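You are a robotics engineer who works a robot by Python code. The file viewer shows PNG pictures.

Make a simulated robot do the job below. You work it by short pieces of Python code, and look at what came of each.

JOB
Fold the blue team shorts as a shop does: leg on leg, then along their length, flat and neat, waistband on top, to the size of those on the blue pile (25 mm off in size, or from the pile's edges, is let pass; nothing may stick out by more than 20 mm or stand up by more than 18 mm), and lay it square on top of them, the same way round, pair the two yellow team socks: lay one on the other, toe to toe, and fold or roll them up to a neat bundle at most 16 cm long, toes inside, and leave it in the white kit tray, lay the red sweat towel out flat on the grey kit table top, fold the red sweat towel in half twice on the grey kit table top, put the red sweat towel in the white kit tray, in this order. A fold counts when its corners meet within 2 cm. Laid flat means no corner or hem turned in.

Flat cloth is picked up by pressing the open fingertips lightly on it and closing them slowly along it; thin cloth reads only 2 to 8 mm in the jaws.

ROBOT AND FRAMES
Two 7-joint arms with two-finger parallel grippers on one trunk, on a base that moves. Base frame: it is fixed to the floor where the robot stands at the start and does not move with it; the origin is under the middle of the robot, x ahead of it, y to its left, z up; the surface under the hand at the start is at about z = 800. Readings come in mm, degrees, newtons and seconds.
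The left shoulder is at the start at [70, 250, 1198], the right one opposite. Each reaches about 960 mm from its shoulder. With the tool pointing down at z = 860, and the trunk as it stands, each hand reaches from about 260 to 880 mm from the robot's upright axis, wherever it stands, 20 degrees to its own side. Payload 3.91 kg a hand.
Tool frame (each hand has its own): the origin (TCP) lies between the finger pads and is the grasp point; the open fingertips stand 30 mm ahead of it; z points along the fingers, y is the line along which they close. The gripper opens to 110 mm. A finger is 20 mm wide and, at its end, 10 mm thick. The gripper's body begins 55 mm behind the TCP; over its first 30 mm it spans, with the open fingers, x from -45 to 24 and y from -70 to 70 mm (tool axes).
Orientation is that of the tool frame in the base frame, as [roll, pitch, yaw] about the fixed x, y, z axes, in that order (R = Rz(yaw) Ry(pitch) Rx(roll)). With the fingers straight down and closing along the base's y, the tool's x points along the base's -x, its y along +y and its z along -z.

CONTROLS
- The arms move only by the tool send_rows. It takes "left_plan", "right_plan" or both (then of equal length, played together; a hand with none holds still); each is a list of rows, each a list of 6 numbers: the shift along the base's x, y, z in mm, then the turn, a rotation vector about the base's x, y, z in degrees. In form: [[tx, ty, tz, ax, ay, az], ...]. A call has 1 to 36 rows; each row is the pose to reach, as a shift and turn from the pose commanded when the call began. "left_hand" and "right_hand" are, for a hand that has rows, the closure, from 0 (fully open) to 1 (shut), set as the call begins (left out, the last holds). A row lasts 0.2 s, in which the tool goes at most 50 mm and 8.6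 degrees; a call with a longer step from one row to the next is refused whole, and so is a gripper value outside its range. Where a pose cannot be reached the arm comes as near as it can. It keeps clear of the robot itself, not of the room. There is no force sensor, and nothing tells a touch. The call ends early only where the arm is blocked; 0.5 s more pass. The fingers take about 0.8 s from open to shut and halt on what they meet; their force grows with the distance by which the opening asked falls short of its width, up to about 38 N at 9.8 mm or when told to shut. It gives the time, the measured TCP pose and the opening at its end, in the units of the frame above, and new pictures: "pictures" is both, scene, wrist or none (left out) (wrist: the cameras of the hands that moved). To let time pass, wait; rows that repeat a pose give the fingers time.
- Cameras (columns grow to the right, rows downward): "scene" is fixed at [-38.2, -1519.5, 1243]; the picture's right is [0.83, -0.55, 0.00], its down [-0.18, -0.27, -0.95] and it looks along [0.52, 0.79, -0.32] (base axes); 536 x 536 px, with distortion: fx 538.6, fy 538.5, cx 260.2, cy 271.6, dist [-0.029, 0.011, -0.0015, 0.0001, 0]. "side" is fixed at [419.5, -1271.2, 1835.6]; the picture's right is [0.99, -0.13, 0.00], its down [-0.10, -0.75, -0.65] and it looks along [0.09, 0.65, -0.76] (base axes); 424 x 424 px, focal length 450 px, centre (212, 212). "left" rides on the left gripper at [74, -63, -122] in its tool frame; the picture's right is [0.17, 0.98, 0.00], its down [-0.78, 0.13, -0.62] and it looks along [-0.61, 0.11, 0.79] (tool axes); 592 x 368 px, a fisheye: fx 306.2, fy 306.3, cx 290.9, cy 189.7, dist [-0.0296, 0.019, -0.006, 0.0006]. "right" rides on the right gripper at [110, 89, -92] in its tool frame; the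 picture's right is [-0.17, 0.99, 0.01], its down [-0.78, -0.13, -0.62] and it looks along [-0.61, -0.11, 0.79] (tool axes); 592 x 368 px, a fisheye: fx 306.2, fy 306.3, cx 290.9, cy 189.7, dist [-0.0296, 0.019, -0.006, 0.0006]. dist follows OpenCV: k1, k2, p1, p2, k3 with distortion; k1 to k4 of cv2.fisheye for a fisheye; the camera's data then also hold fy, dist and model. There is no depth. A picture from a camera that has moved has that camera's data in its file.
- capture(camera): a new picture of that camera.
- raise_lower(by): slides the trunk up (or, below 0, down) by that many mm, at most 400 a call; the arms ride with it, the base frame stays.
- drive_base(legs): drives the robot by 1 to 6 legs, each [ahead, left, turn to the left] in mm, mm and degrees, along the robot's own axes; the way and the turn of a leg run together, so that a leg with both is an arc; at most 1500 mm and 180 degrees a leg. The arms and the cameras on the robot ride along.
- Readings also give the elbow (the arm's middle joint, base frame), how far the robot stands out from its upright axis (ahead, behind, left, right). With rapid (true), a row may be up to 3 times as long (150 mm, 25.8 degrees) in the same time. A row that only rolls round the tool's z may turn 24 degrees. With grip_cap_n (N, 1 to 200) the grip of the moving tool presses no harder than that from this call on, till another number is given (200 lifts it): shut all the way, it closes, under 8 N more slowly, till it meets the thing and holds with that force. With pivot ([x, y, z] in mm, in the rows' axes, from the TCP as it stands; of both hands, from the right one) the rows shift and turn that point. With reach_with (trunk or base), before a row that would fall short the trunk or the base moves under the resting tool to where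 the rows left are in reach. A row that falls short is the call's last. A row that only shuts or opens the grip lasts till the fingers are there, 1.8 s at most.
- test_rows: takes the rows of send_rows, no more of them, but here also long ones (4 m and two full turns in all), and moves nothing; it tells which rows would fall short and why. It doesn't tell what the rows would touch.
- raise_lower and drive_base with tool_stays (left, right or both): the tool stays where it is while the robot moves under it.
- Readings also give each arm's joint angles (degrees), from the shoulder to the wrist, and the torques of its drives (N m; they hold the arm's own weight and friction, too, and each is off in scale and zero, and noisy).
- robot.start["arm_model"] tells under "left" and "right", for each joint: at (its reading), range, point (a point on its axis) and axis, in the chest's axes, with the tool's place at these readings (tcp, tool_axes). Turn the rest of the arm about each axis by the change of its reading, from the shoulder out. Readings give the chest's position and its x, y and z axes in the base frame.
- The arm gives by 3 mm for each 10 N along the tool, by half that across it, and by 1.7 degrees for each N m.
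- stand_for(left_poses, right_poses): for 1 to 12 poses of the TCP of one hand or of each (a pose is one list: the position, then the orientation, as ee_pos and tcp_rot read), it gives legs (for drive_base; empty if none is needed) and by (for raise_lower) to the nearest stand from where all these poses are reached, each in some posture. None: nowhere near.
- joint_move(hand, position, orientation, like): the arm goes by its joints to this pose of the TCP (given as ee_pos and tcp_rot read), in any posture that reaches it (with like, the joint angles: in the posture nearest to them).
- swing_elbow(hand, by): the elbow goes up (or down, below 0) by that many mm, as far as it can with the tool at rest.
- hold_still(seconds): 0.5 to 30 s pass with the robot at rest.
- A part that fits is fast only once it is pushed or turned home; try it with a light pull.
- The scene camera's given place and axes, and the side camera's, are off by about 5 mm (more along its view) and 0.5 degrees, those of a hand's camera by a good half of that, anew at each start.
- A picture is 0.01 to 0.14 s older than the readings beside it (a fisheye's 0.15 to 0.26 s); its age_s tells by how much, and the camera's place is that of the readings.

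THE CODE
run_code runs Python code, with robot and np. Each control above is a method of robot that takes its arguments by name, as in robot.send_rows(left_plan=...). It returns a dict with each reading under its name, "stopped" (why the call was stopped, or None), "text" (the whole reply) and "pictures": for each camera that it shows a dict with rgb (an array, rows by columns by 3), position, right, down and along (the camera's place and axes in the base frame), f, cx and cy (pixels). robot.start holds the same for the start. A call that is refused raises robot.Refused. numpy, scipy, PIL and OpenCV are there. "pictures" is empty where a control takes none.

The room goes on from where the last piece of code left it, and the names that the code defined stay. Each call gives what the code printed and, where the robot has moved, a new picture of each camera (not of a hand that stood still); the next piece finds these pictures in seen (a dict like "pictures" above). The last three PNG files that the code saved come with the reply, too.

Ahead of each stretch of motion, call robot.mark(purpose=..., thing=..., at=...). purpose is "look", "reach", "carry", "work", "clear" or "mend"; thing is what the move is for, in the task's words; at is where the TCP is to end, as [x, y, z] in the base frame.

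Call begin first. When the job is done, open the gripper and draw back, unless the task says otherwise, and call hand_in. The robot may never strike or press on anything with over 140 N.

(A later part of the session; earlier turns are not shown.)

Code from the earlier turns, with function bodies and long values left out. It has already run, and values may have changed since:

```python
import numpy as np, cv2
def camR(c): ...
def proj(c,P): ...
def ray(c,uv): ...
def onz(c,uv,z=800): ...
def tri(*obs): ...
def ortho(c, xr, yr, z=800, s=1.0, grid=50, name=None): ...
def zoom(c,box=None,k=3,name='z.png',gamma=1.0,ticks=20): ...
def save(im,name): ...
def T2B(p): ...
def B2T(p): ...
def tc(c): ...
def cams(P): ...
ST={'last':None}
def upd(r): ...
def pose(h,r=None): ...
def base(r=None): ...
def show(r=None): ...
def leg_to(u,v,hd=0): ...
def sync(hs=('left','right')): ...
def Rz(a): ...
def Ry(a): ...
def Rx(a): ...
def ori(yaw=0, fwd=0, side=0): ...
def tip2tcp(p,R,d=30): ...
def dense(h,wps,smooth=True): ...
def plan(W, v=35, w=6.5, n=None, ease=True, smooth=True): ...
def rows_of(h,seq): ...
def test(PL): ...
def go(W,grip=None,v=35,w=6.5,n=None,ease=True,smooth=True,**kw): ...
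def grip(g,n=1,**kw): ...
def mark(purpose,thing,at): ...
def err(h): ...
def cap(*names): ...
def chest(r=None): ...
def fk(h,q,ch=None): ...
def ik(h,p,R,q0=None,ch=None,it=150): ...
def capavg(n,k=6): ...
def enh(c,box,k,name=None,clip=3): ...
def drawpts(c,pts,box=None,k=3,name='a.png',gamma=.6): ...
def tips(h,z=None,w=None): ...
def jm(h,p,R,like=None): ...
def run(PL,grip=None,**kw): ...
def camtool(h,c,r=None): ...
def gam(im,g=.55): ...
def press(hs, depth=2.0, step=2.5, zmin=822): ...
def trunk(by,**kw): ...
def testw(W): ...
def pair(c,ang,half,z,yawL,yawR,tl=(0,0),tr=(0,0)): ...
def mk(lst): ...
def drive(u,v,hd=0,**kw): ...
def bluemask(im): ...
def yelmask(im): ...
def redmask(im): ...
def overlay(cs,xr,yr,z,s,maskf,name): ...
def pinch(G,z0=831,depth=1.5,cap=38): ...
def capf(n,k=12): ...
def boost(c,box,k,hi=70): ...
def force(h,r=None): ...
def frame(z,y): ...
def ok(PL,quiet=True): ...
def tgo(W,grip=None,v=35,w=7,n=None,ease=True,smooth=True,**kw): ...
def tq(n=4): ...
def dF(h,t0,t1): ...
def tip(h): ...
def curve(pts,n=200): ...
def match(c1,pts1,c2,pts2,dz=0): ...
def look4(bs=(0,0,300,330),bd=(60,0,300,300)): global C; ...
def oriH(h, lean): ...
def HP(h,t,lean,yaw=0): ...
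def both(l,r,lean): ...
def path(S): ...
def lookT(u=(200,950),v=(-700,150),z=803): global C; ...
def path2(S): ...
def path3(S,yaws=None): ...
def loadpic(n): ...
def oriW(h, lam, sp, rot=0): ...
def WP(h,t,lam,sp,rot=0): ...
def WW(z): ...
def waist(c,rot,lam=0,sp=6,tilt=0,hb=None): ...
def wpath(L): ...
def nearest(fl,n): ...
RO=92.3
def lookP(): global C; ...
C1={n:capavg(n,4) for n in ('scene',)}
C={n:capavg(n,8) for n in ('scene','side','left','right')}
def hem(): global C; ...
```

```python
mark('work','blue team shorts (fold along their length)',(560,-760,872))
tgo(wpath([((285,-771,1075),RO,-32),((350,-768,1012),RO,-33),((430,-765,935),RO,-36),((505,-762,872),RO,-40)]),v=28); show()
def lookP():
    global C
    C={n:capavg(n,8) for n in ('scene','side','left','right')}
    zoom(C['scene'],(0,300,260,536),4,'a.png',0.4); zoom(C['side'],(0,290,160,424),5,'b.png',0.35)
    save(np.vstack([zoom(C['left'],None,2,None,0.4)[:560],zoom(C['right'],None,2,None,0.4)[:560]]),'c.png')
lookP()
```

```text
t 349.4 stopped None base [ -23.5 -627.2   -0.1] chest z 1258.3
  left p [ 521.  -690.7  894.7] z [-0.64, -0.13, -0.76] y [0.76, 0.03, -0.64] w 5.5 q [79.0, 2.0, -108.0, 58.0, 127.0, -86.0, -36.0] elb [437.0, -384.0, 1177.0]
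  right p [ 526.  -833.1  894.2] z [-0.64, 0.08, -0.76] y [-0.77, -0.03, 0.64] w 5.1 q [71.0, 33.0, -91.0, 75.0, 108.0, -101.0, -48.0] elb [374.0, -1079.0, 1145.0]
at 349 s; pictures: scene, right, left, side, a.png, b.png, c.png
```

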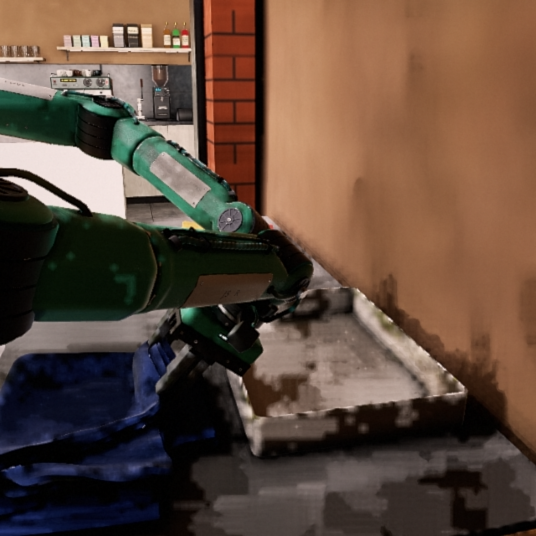

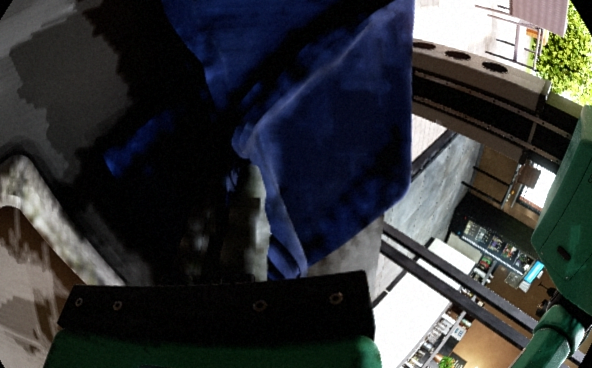

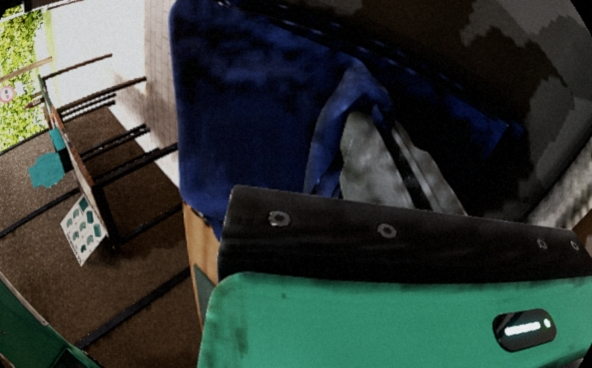

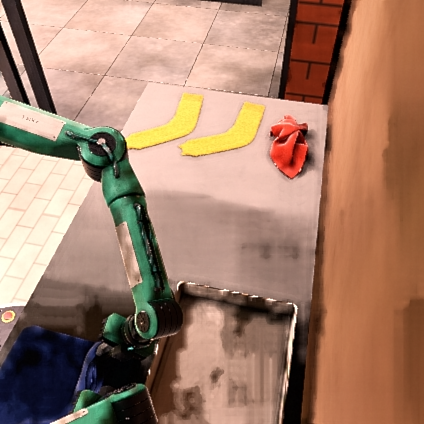

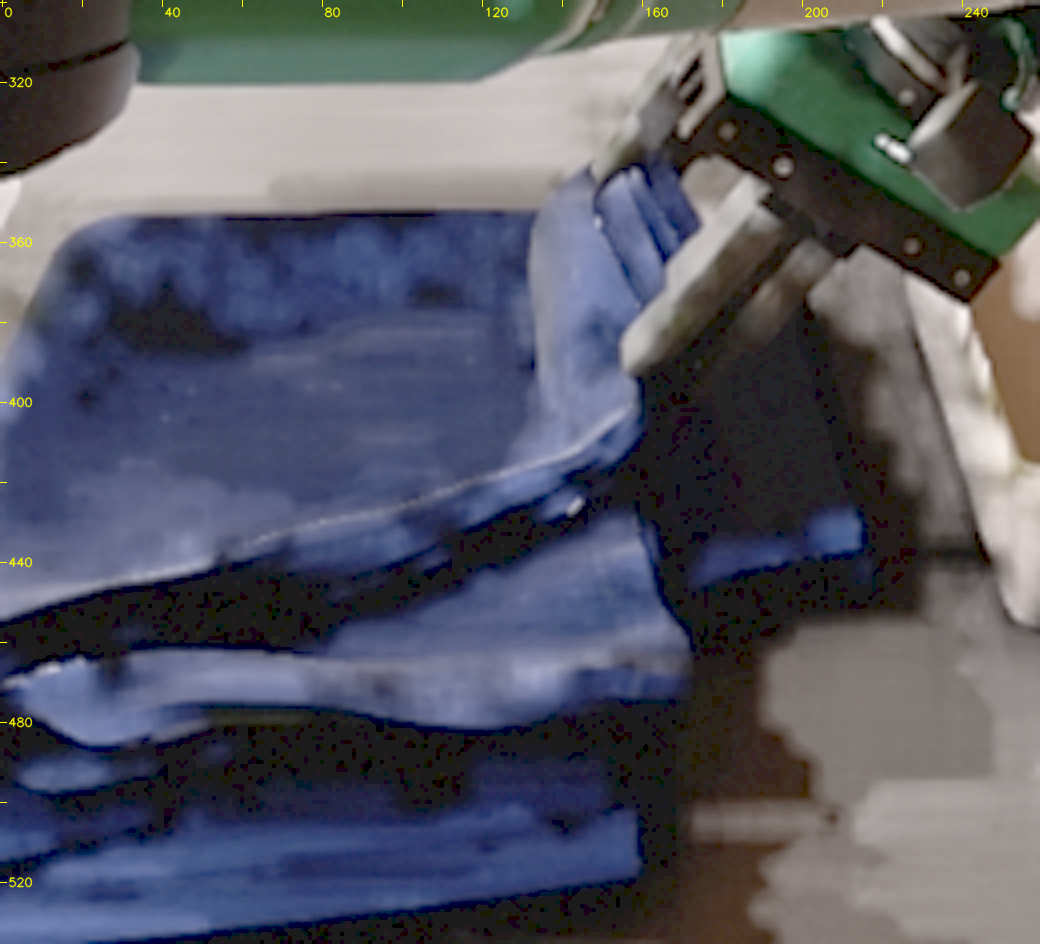

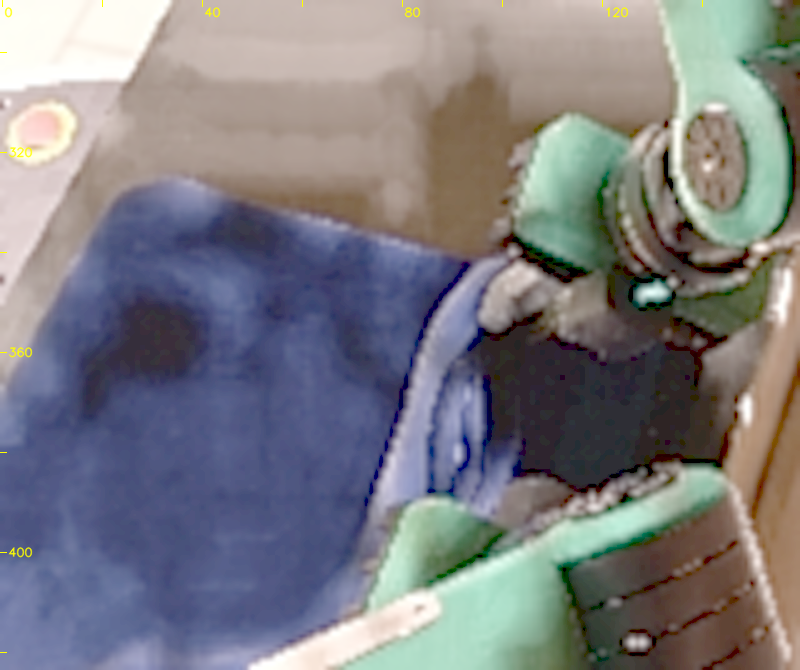

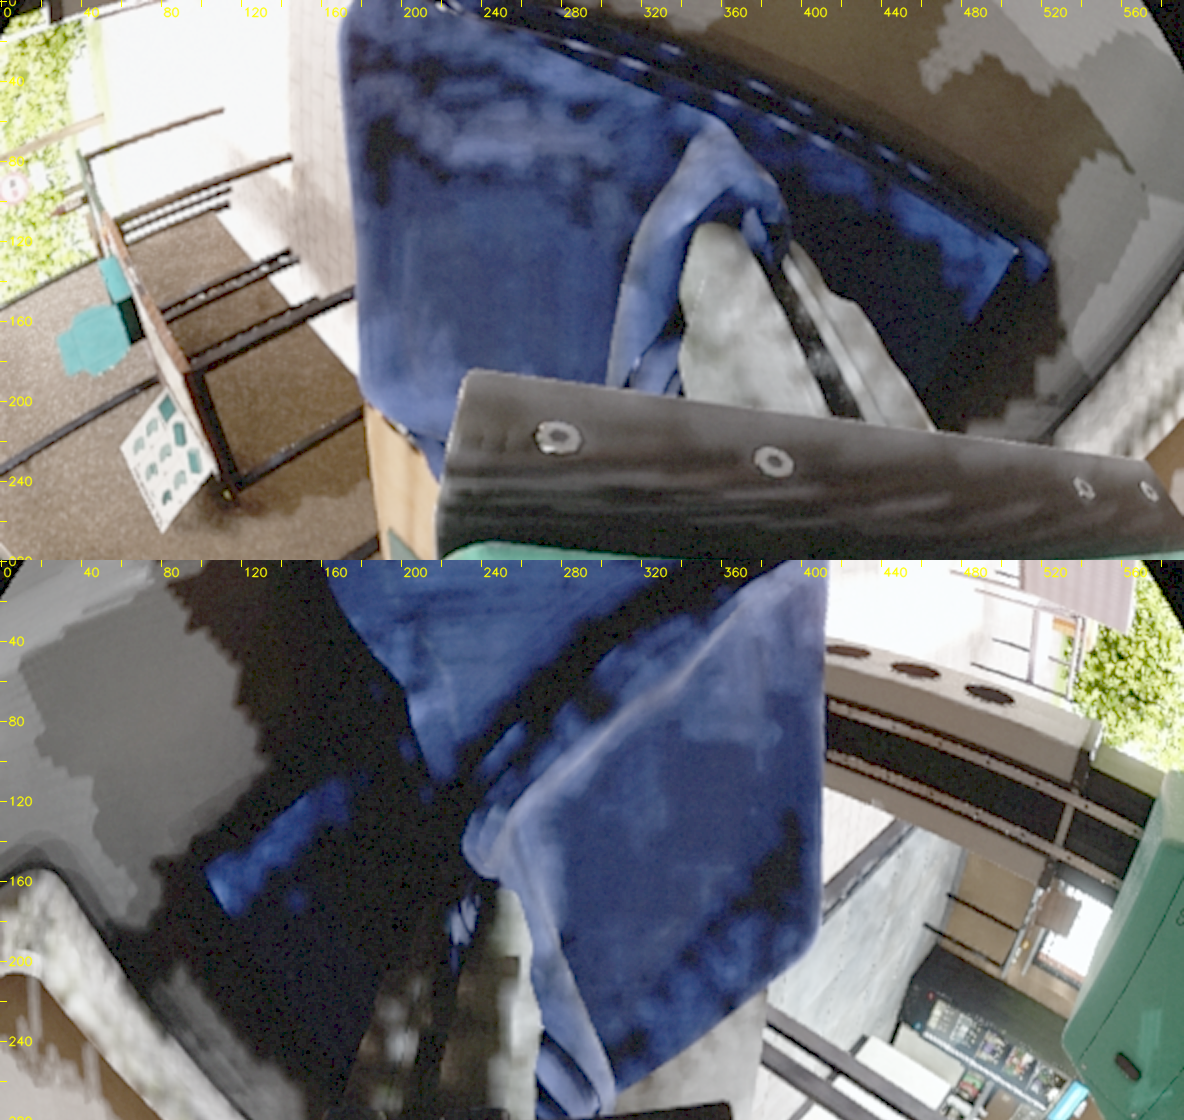

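```python
print('loop top',tri((C['scene'],(28,353.5)),(C['side'],(36,325))),'apex',tri((C['scene'],(13,363)),(C['side'],(22,331))))
tgo(wpath([((540,-760,853),RO,-42)]),v=14); show()
lookP()
```

```text
loop top (array([ 323.2, -666.2,  870.9]), [5.2, 5.2]) apex (array([ 302.6, -687.6,  870.2]), [1.5, 1.5])
t 350.7 stopped None base [ -23.5 -627.2   -0.1] chest z 1258.4
  left p [ 557.  -688.5  875.6] z [-0.66, -0.13, -0.74] y [0.74, 0.03, -0.67] w 5.5 q [76.0, -4.0, -109.0, 42.0, 129.0, -92.0, -44.0] elb [430.0, -423.0, 1158.0]
  right p [ 561.8 -830.9  874.5] z [-0.66, 0.08, -0.74] y [-0.75, -0.03, 0.66] w 5.1 q [70.0, 27.0, -91.0, 62.0, 107.0, -104.0, -54.0] elb [390.0, -1040.0, 1134.0]
at 351 s; pictures: scene, right, left, side, a.png, b.png, c.png
```

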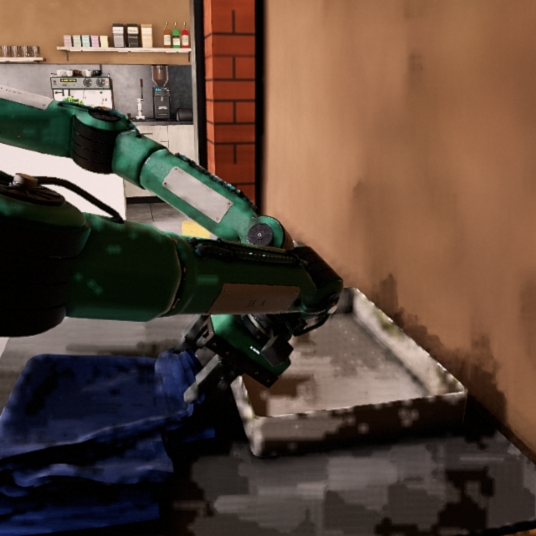

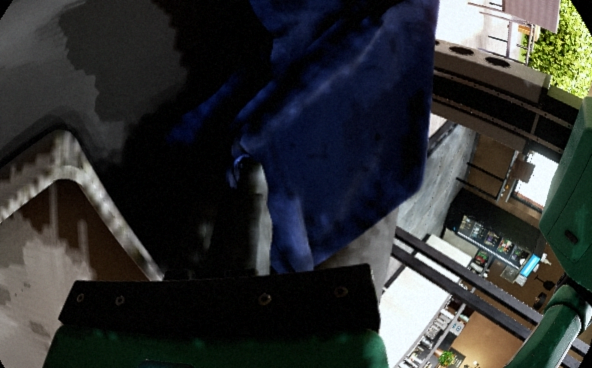

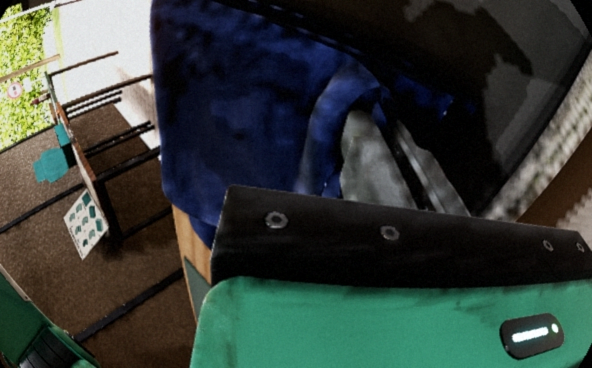

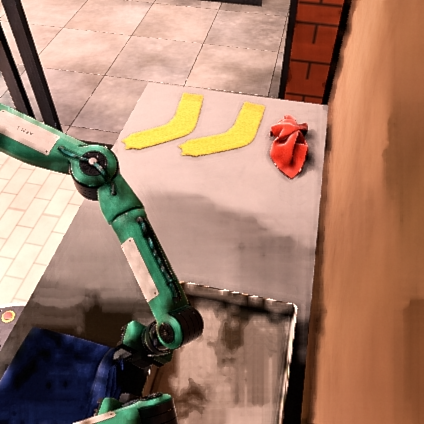

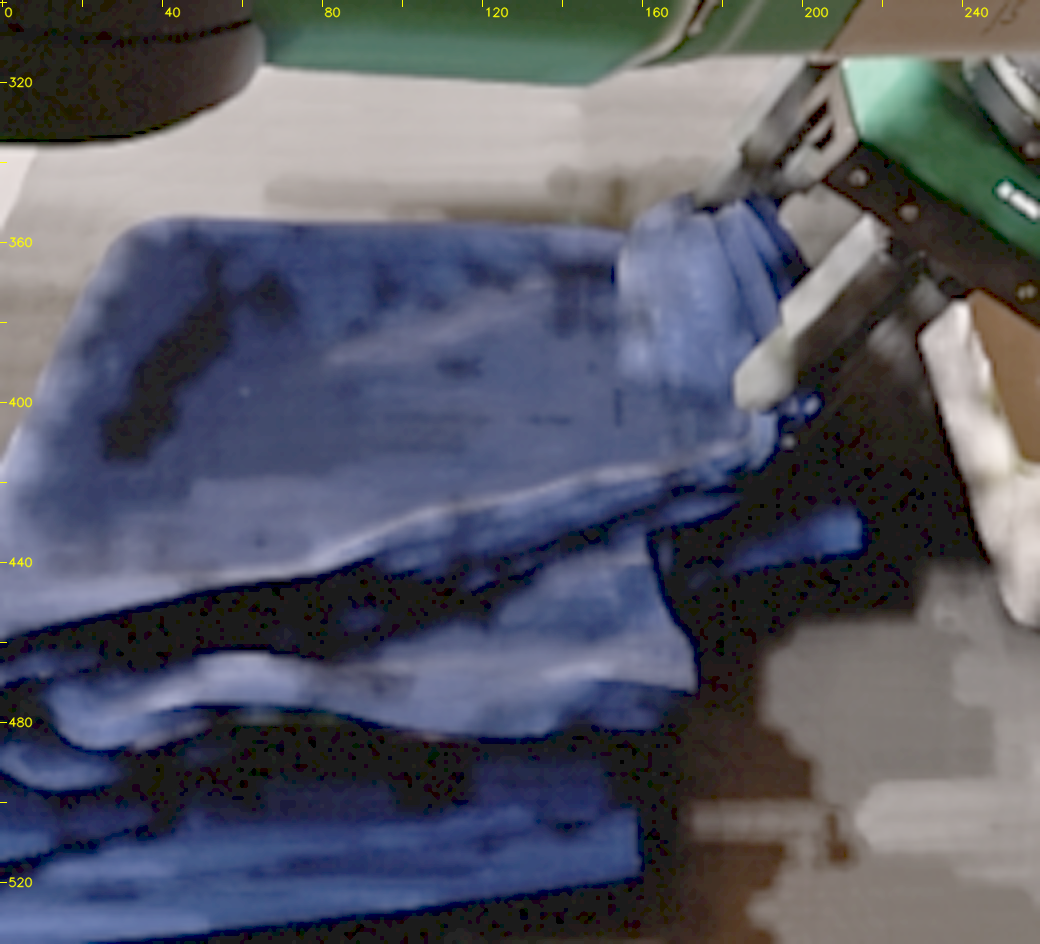

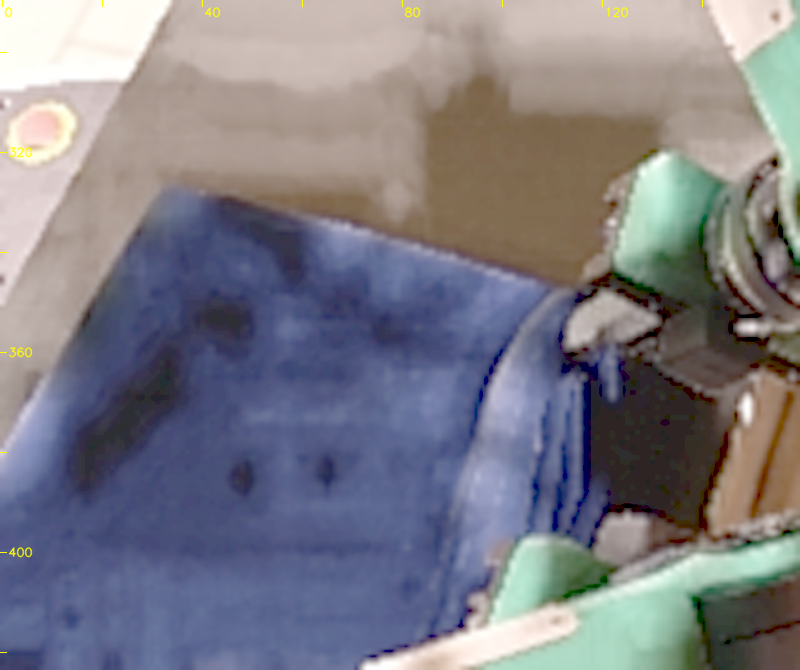

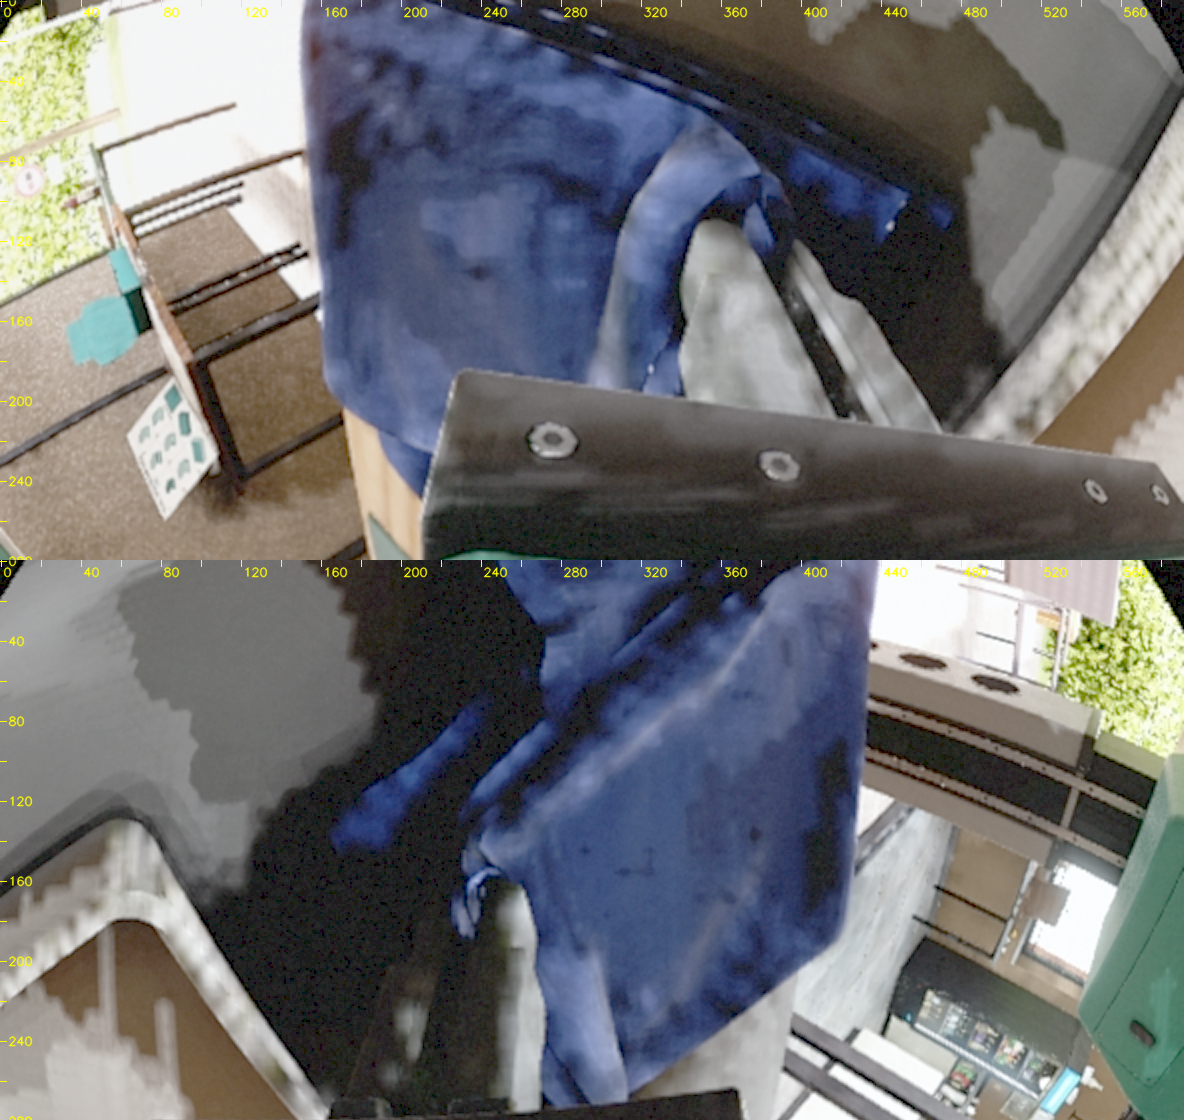

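```python
print('apex',tri((C['scene'],(24,364)),(C['side'],(30,331))),'top',tri((C['scene'],(40,354.5)),(C['side'],(42,328))))
t0=tq()
for hb in (145,151):
    w_=waist((540,-760,853),RO,-42,hb=hb); go({h:[w_[h]] for h in w_}); t1=tq()
    fl=dF('left',t0,t1); fr=dF('right',t0,t1); print(hb,fl.round(1),fr.round(1),ST['last']['left_gripper_width'],ST['last']['right_gripper_width'])
    if (abs(fl[1])+abs(fr[1]))/2>3.5: break
lookP()
```

```text
apex (array([ 316. , -680.7,  863.1]), [2.1, 2.1]) top (array([ 339.9, -669.4,  869.1]), [4.7, 4.7])
145 [ 0.3 -2.1 -1. ] [ 0.3  2.2 -0.1] 5.5 5.1
151 [ 0.6 -6.4 -0.4] [0.9 5.  0.4] 5.5 5.1
at 352 s; pictures: scene, right, left, side, a.png, b.png, c.png
```

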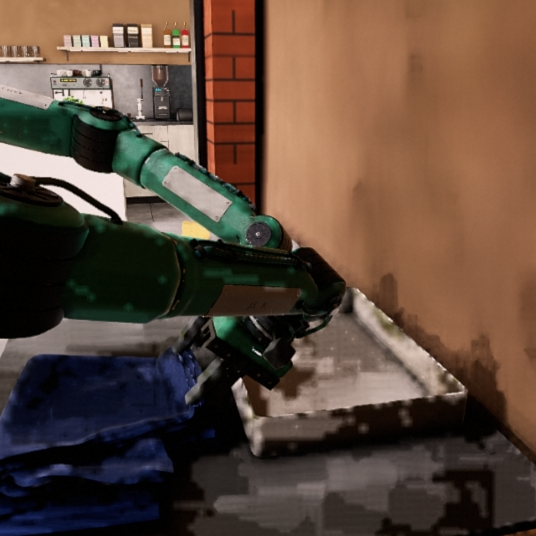

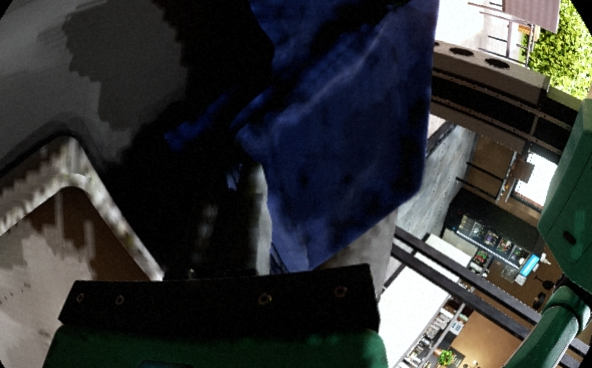

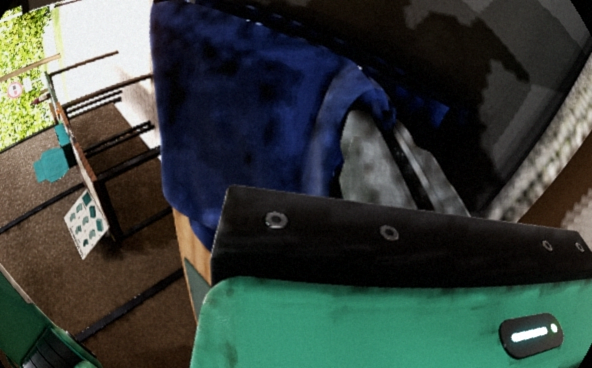

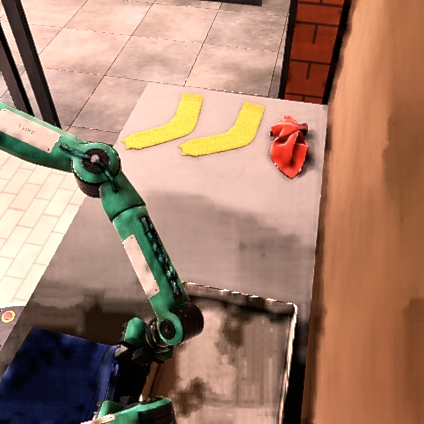

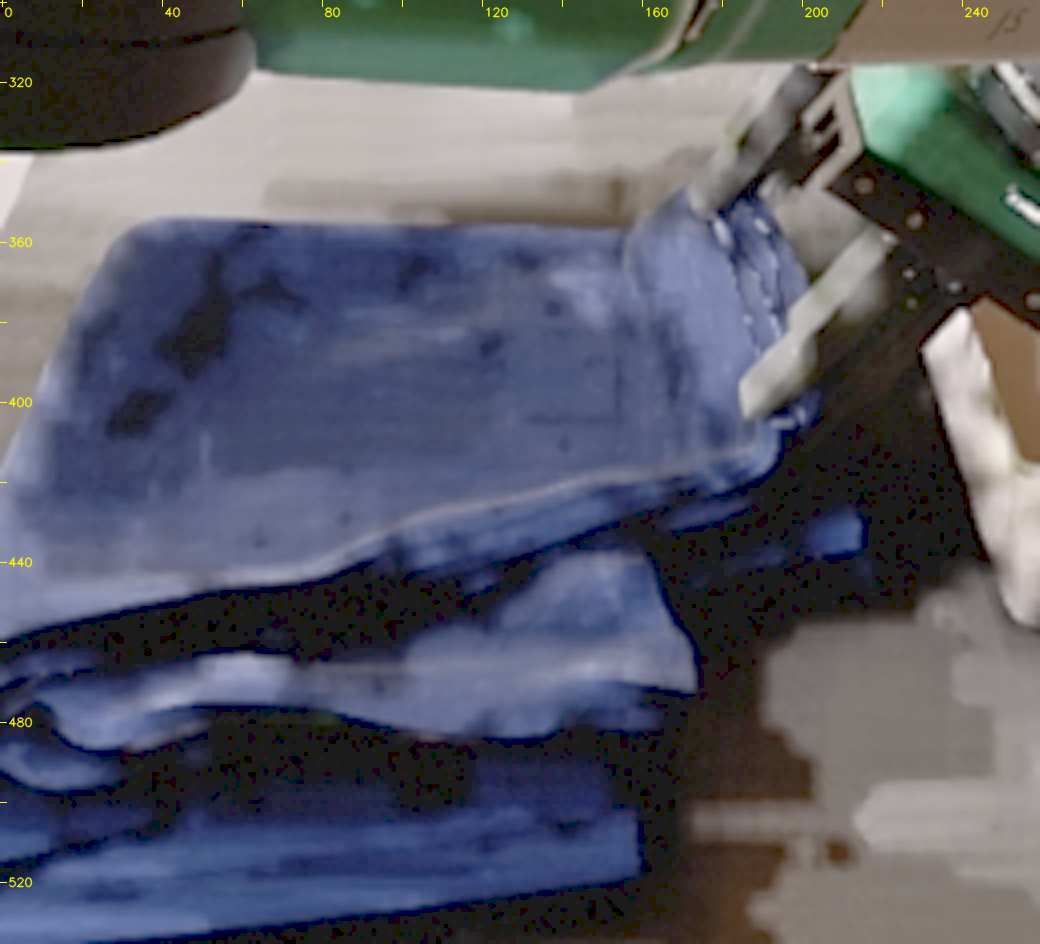

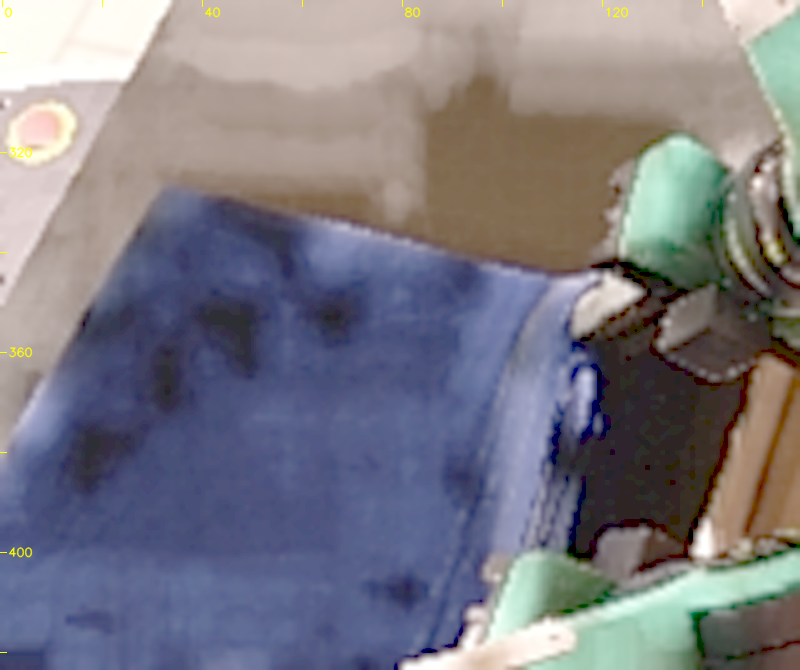

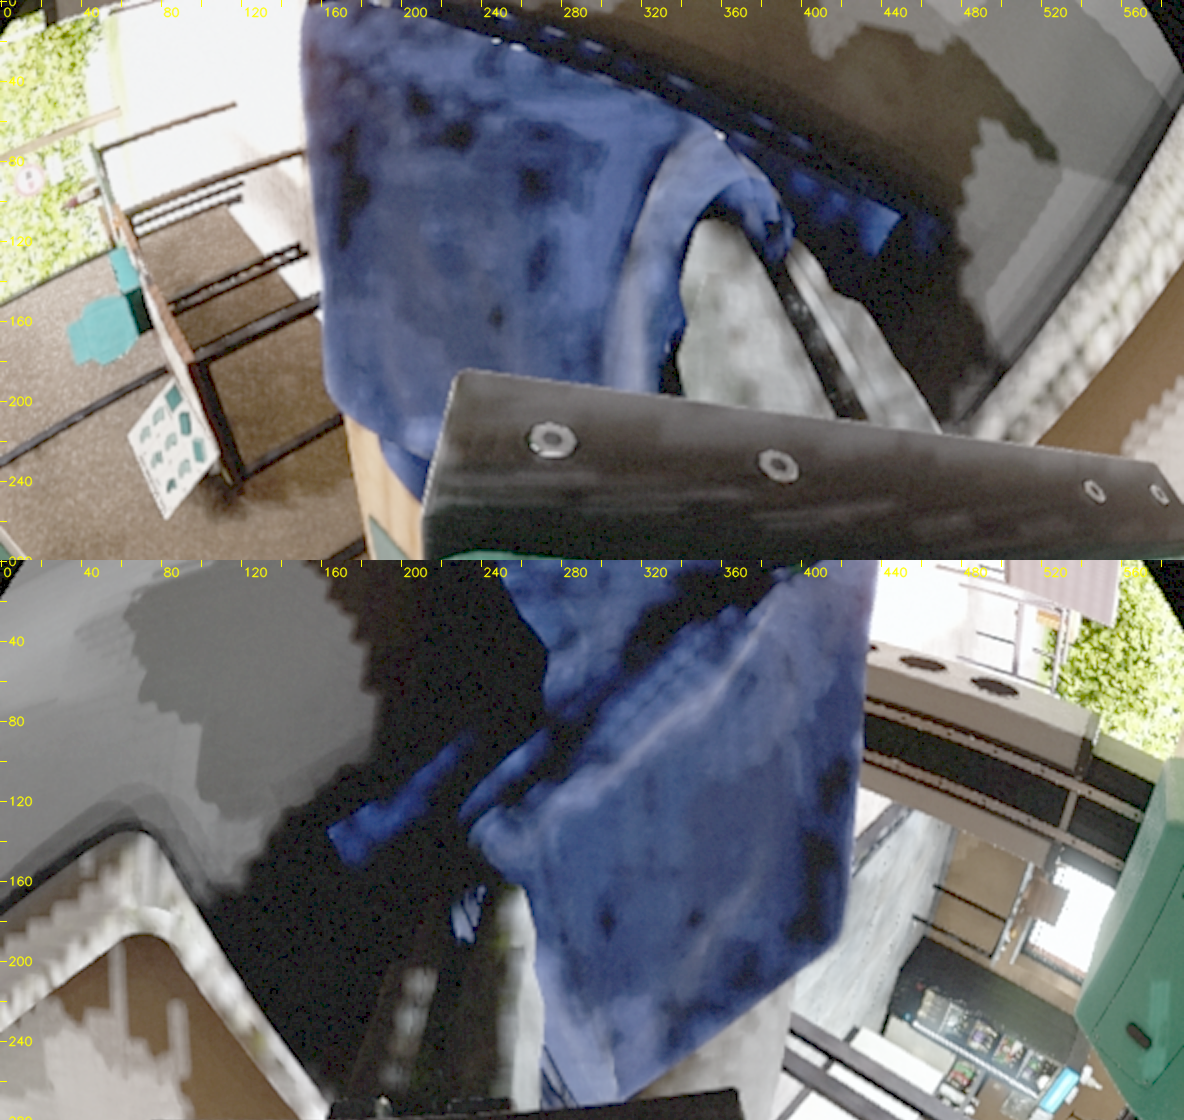

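```python
HB=146
mark('mend','blue team shorts (bring the fold to the pile edge)',(240,-771,1142))
tgo(wpath([((440,-764,940),RO,-39),((320,-769,1050),RO,-36),((222,-771,1118),RO,-36)]),v=36)
Cm=capavg('scene',4); zoom(Cm,(0,300,260,536),3,'b.png',0.4)
mark('work','blue team shorts (fold along their length)',(562,-760,876))
tgo(wpath([((275,-771,1075),RO,-35),((345,-768,1008),RO,-35),((430,-765,930),RO,-37),((505,-762,872),RO,-41),((544,-760,854),RO,-42)]),v=28); show()
C={n:capavg(n,8) for n in ('scene','side','left','right')}
zoom(C['scene'],(0,300,260,536),4,'a.png',0.4); zoom(C['side'],(0,290,160,424),5,'c.png',0.35)
```

```text
t 359.5 stopped None base [ -23.5 -627.1   -0.1] chest z 1258.6
  left p [ 561.2 -684.   875.7] z [-0.66, -0.13, -0.74] y [0.75, 0.03, -0.67] w 5.5 q [76.0, -4.0, -108.0, 41.0, 128.0, -93.0, -45.0] elb [430.0, -422.0, 1157.0]
  right p [ 566.5 -834.8  875.3] z [-0.67, 0.07, -0.74] y [-0.75, -0.03, 0.67] w 5.1 q [70.0, 27.0, -91.0, 60.0, 106.0, -105.0, -55.0] elb [390.0, -1038.0, 1133.0]
at 360 s; pictures: scene, right, left, side, b.png, a.png, c.png
```

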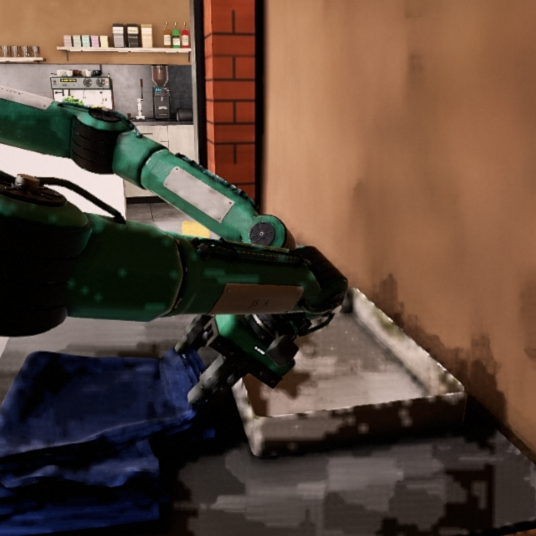

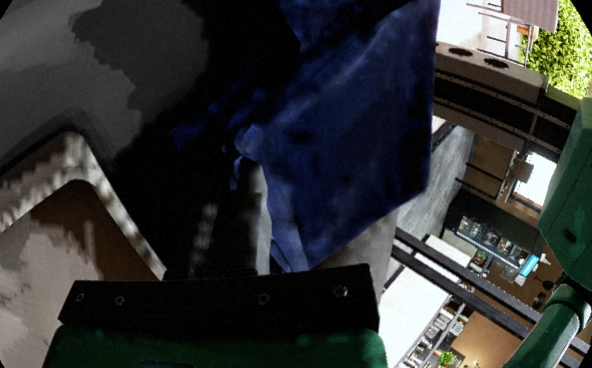

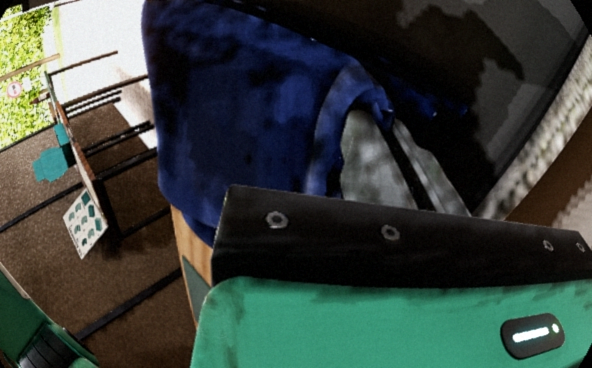

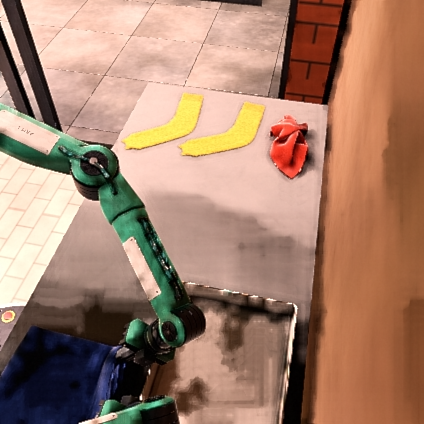

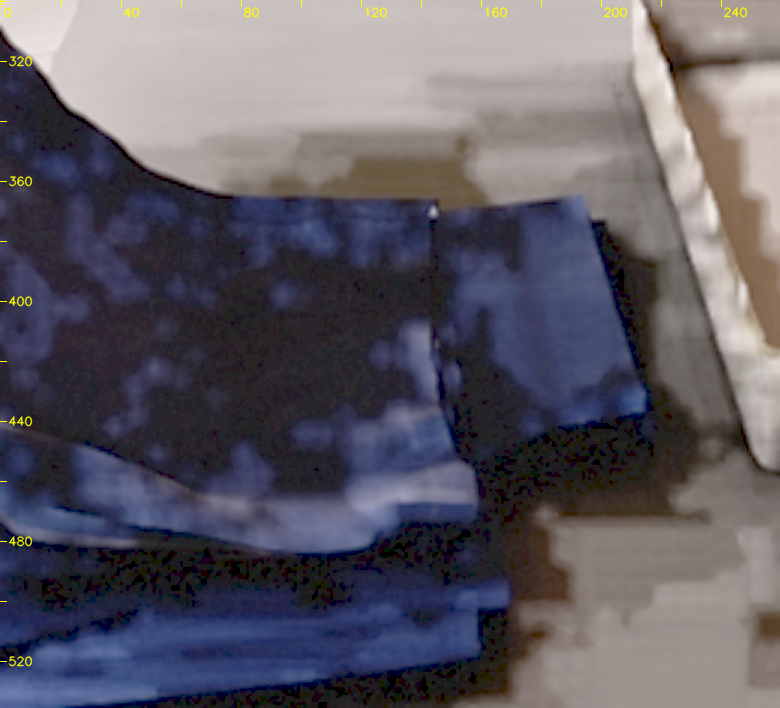

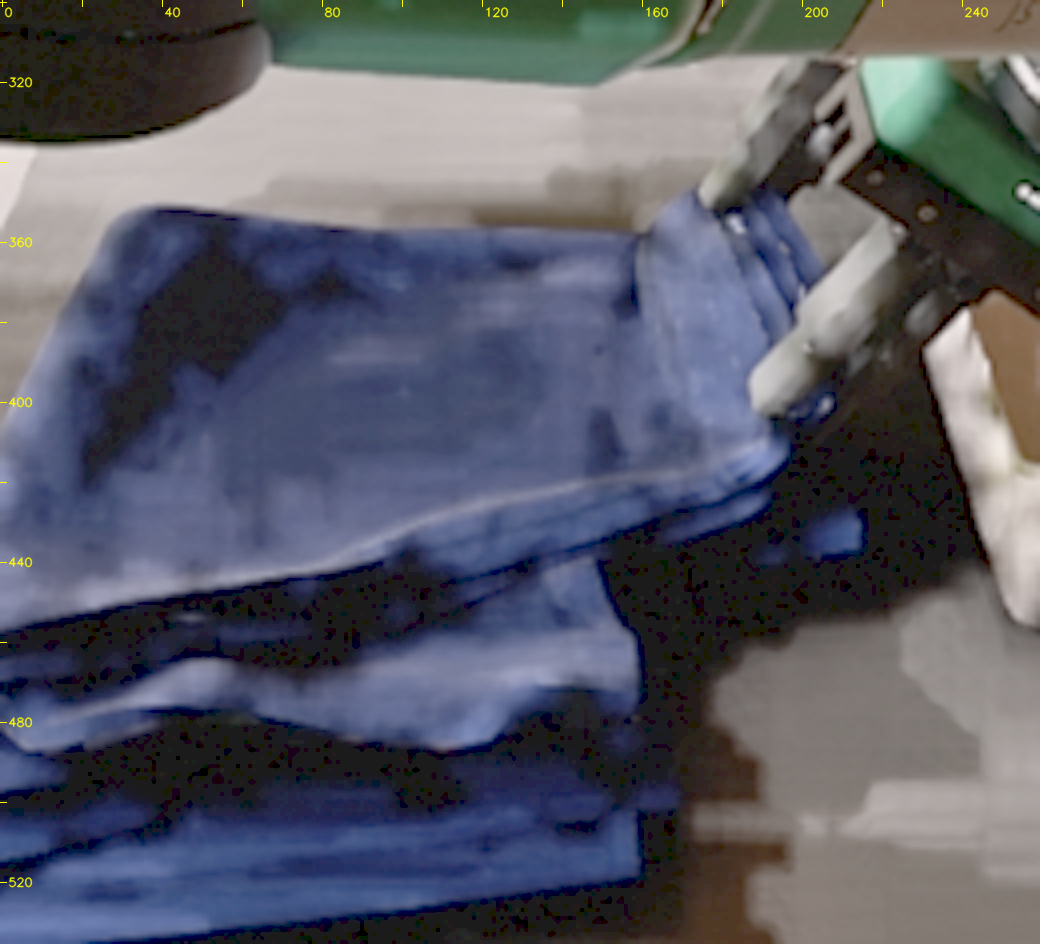

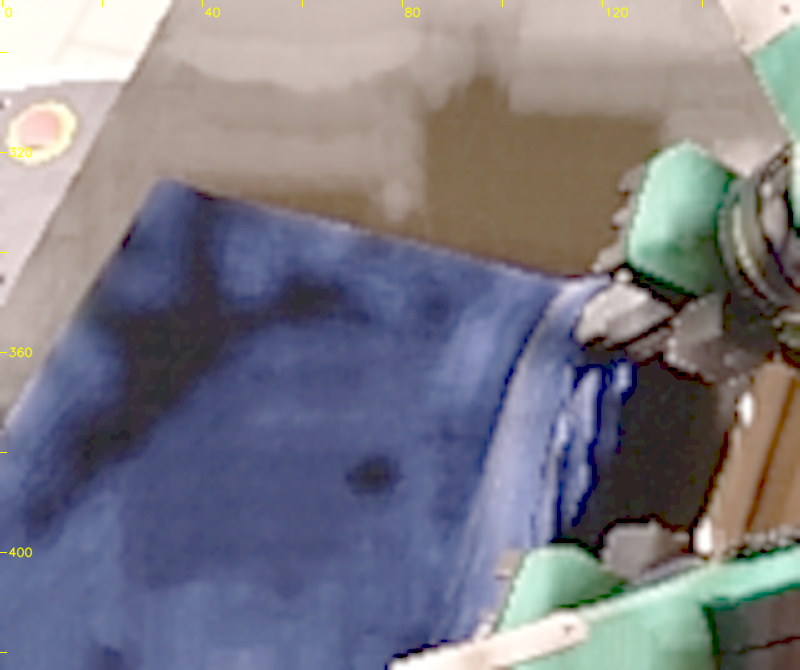

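```python
mark('clear','blue team shorts',(575,-760,985))
grip({'left':24,'right':24},n=3)
tgo(wpath([((566,-760,868),RO,-40),((575,-760,905),RO,-28),((560,-760,965),RO,-8)]),v=25); show()
C={n:capavg(n,8) for n in ('scene','side','left','right')}
zoom(C['scene'],(0,300,260,536),4,'a.png',0.4); zoom(C['side'],(0,290,160,424),5,'b.png',0.35)
save(np.vstack([zoom(C['left'],None,2,None,0.4)[:560],zoom(C['right'],None,2,None,0.4)[:560]]),'c.png')
```

```text
t 367.2 stopped None base [ -23.5 -627.1   -0.1] chest z 1258.9
  left p [ 561.3 -684.1  994.3] z [-0.13, -0.11, -0.99] y [0.99, 0.04, -0.14] w 24.2 q [98.0, 8.0, -113.0, 81.0, 112.0, -67.0, -21.0] elb [441.0, -342.0, 1308.0]
  right p [ 567.6 -836.1  994. ] z [-0.14, 0.1, -0.98] y [-0.99, -0.04, 0.14] w 23.8 q [81.0, 43.0, -88.0, 95.0, 93.0, -87.0, -40.0] elb [349.0, -1134.0, 1210.0]
at 367 s; pictures: scene, right, left, side, a.png, b.png, c.png
```

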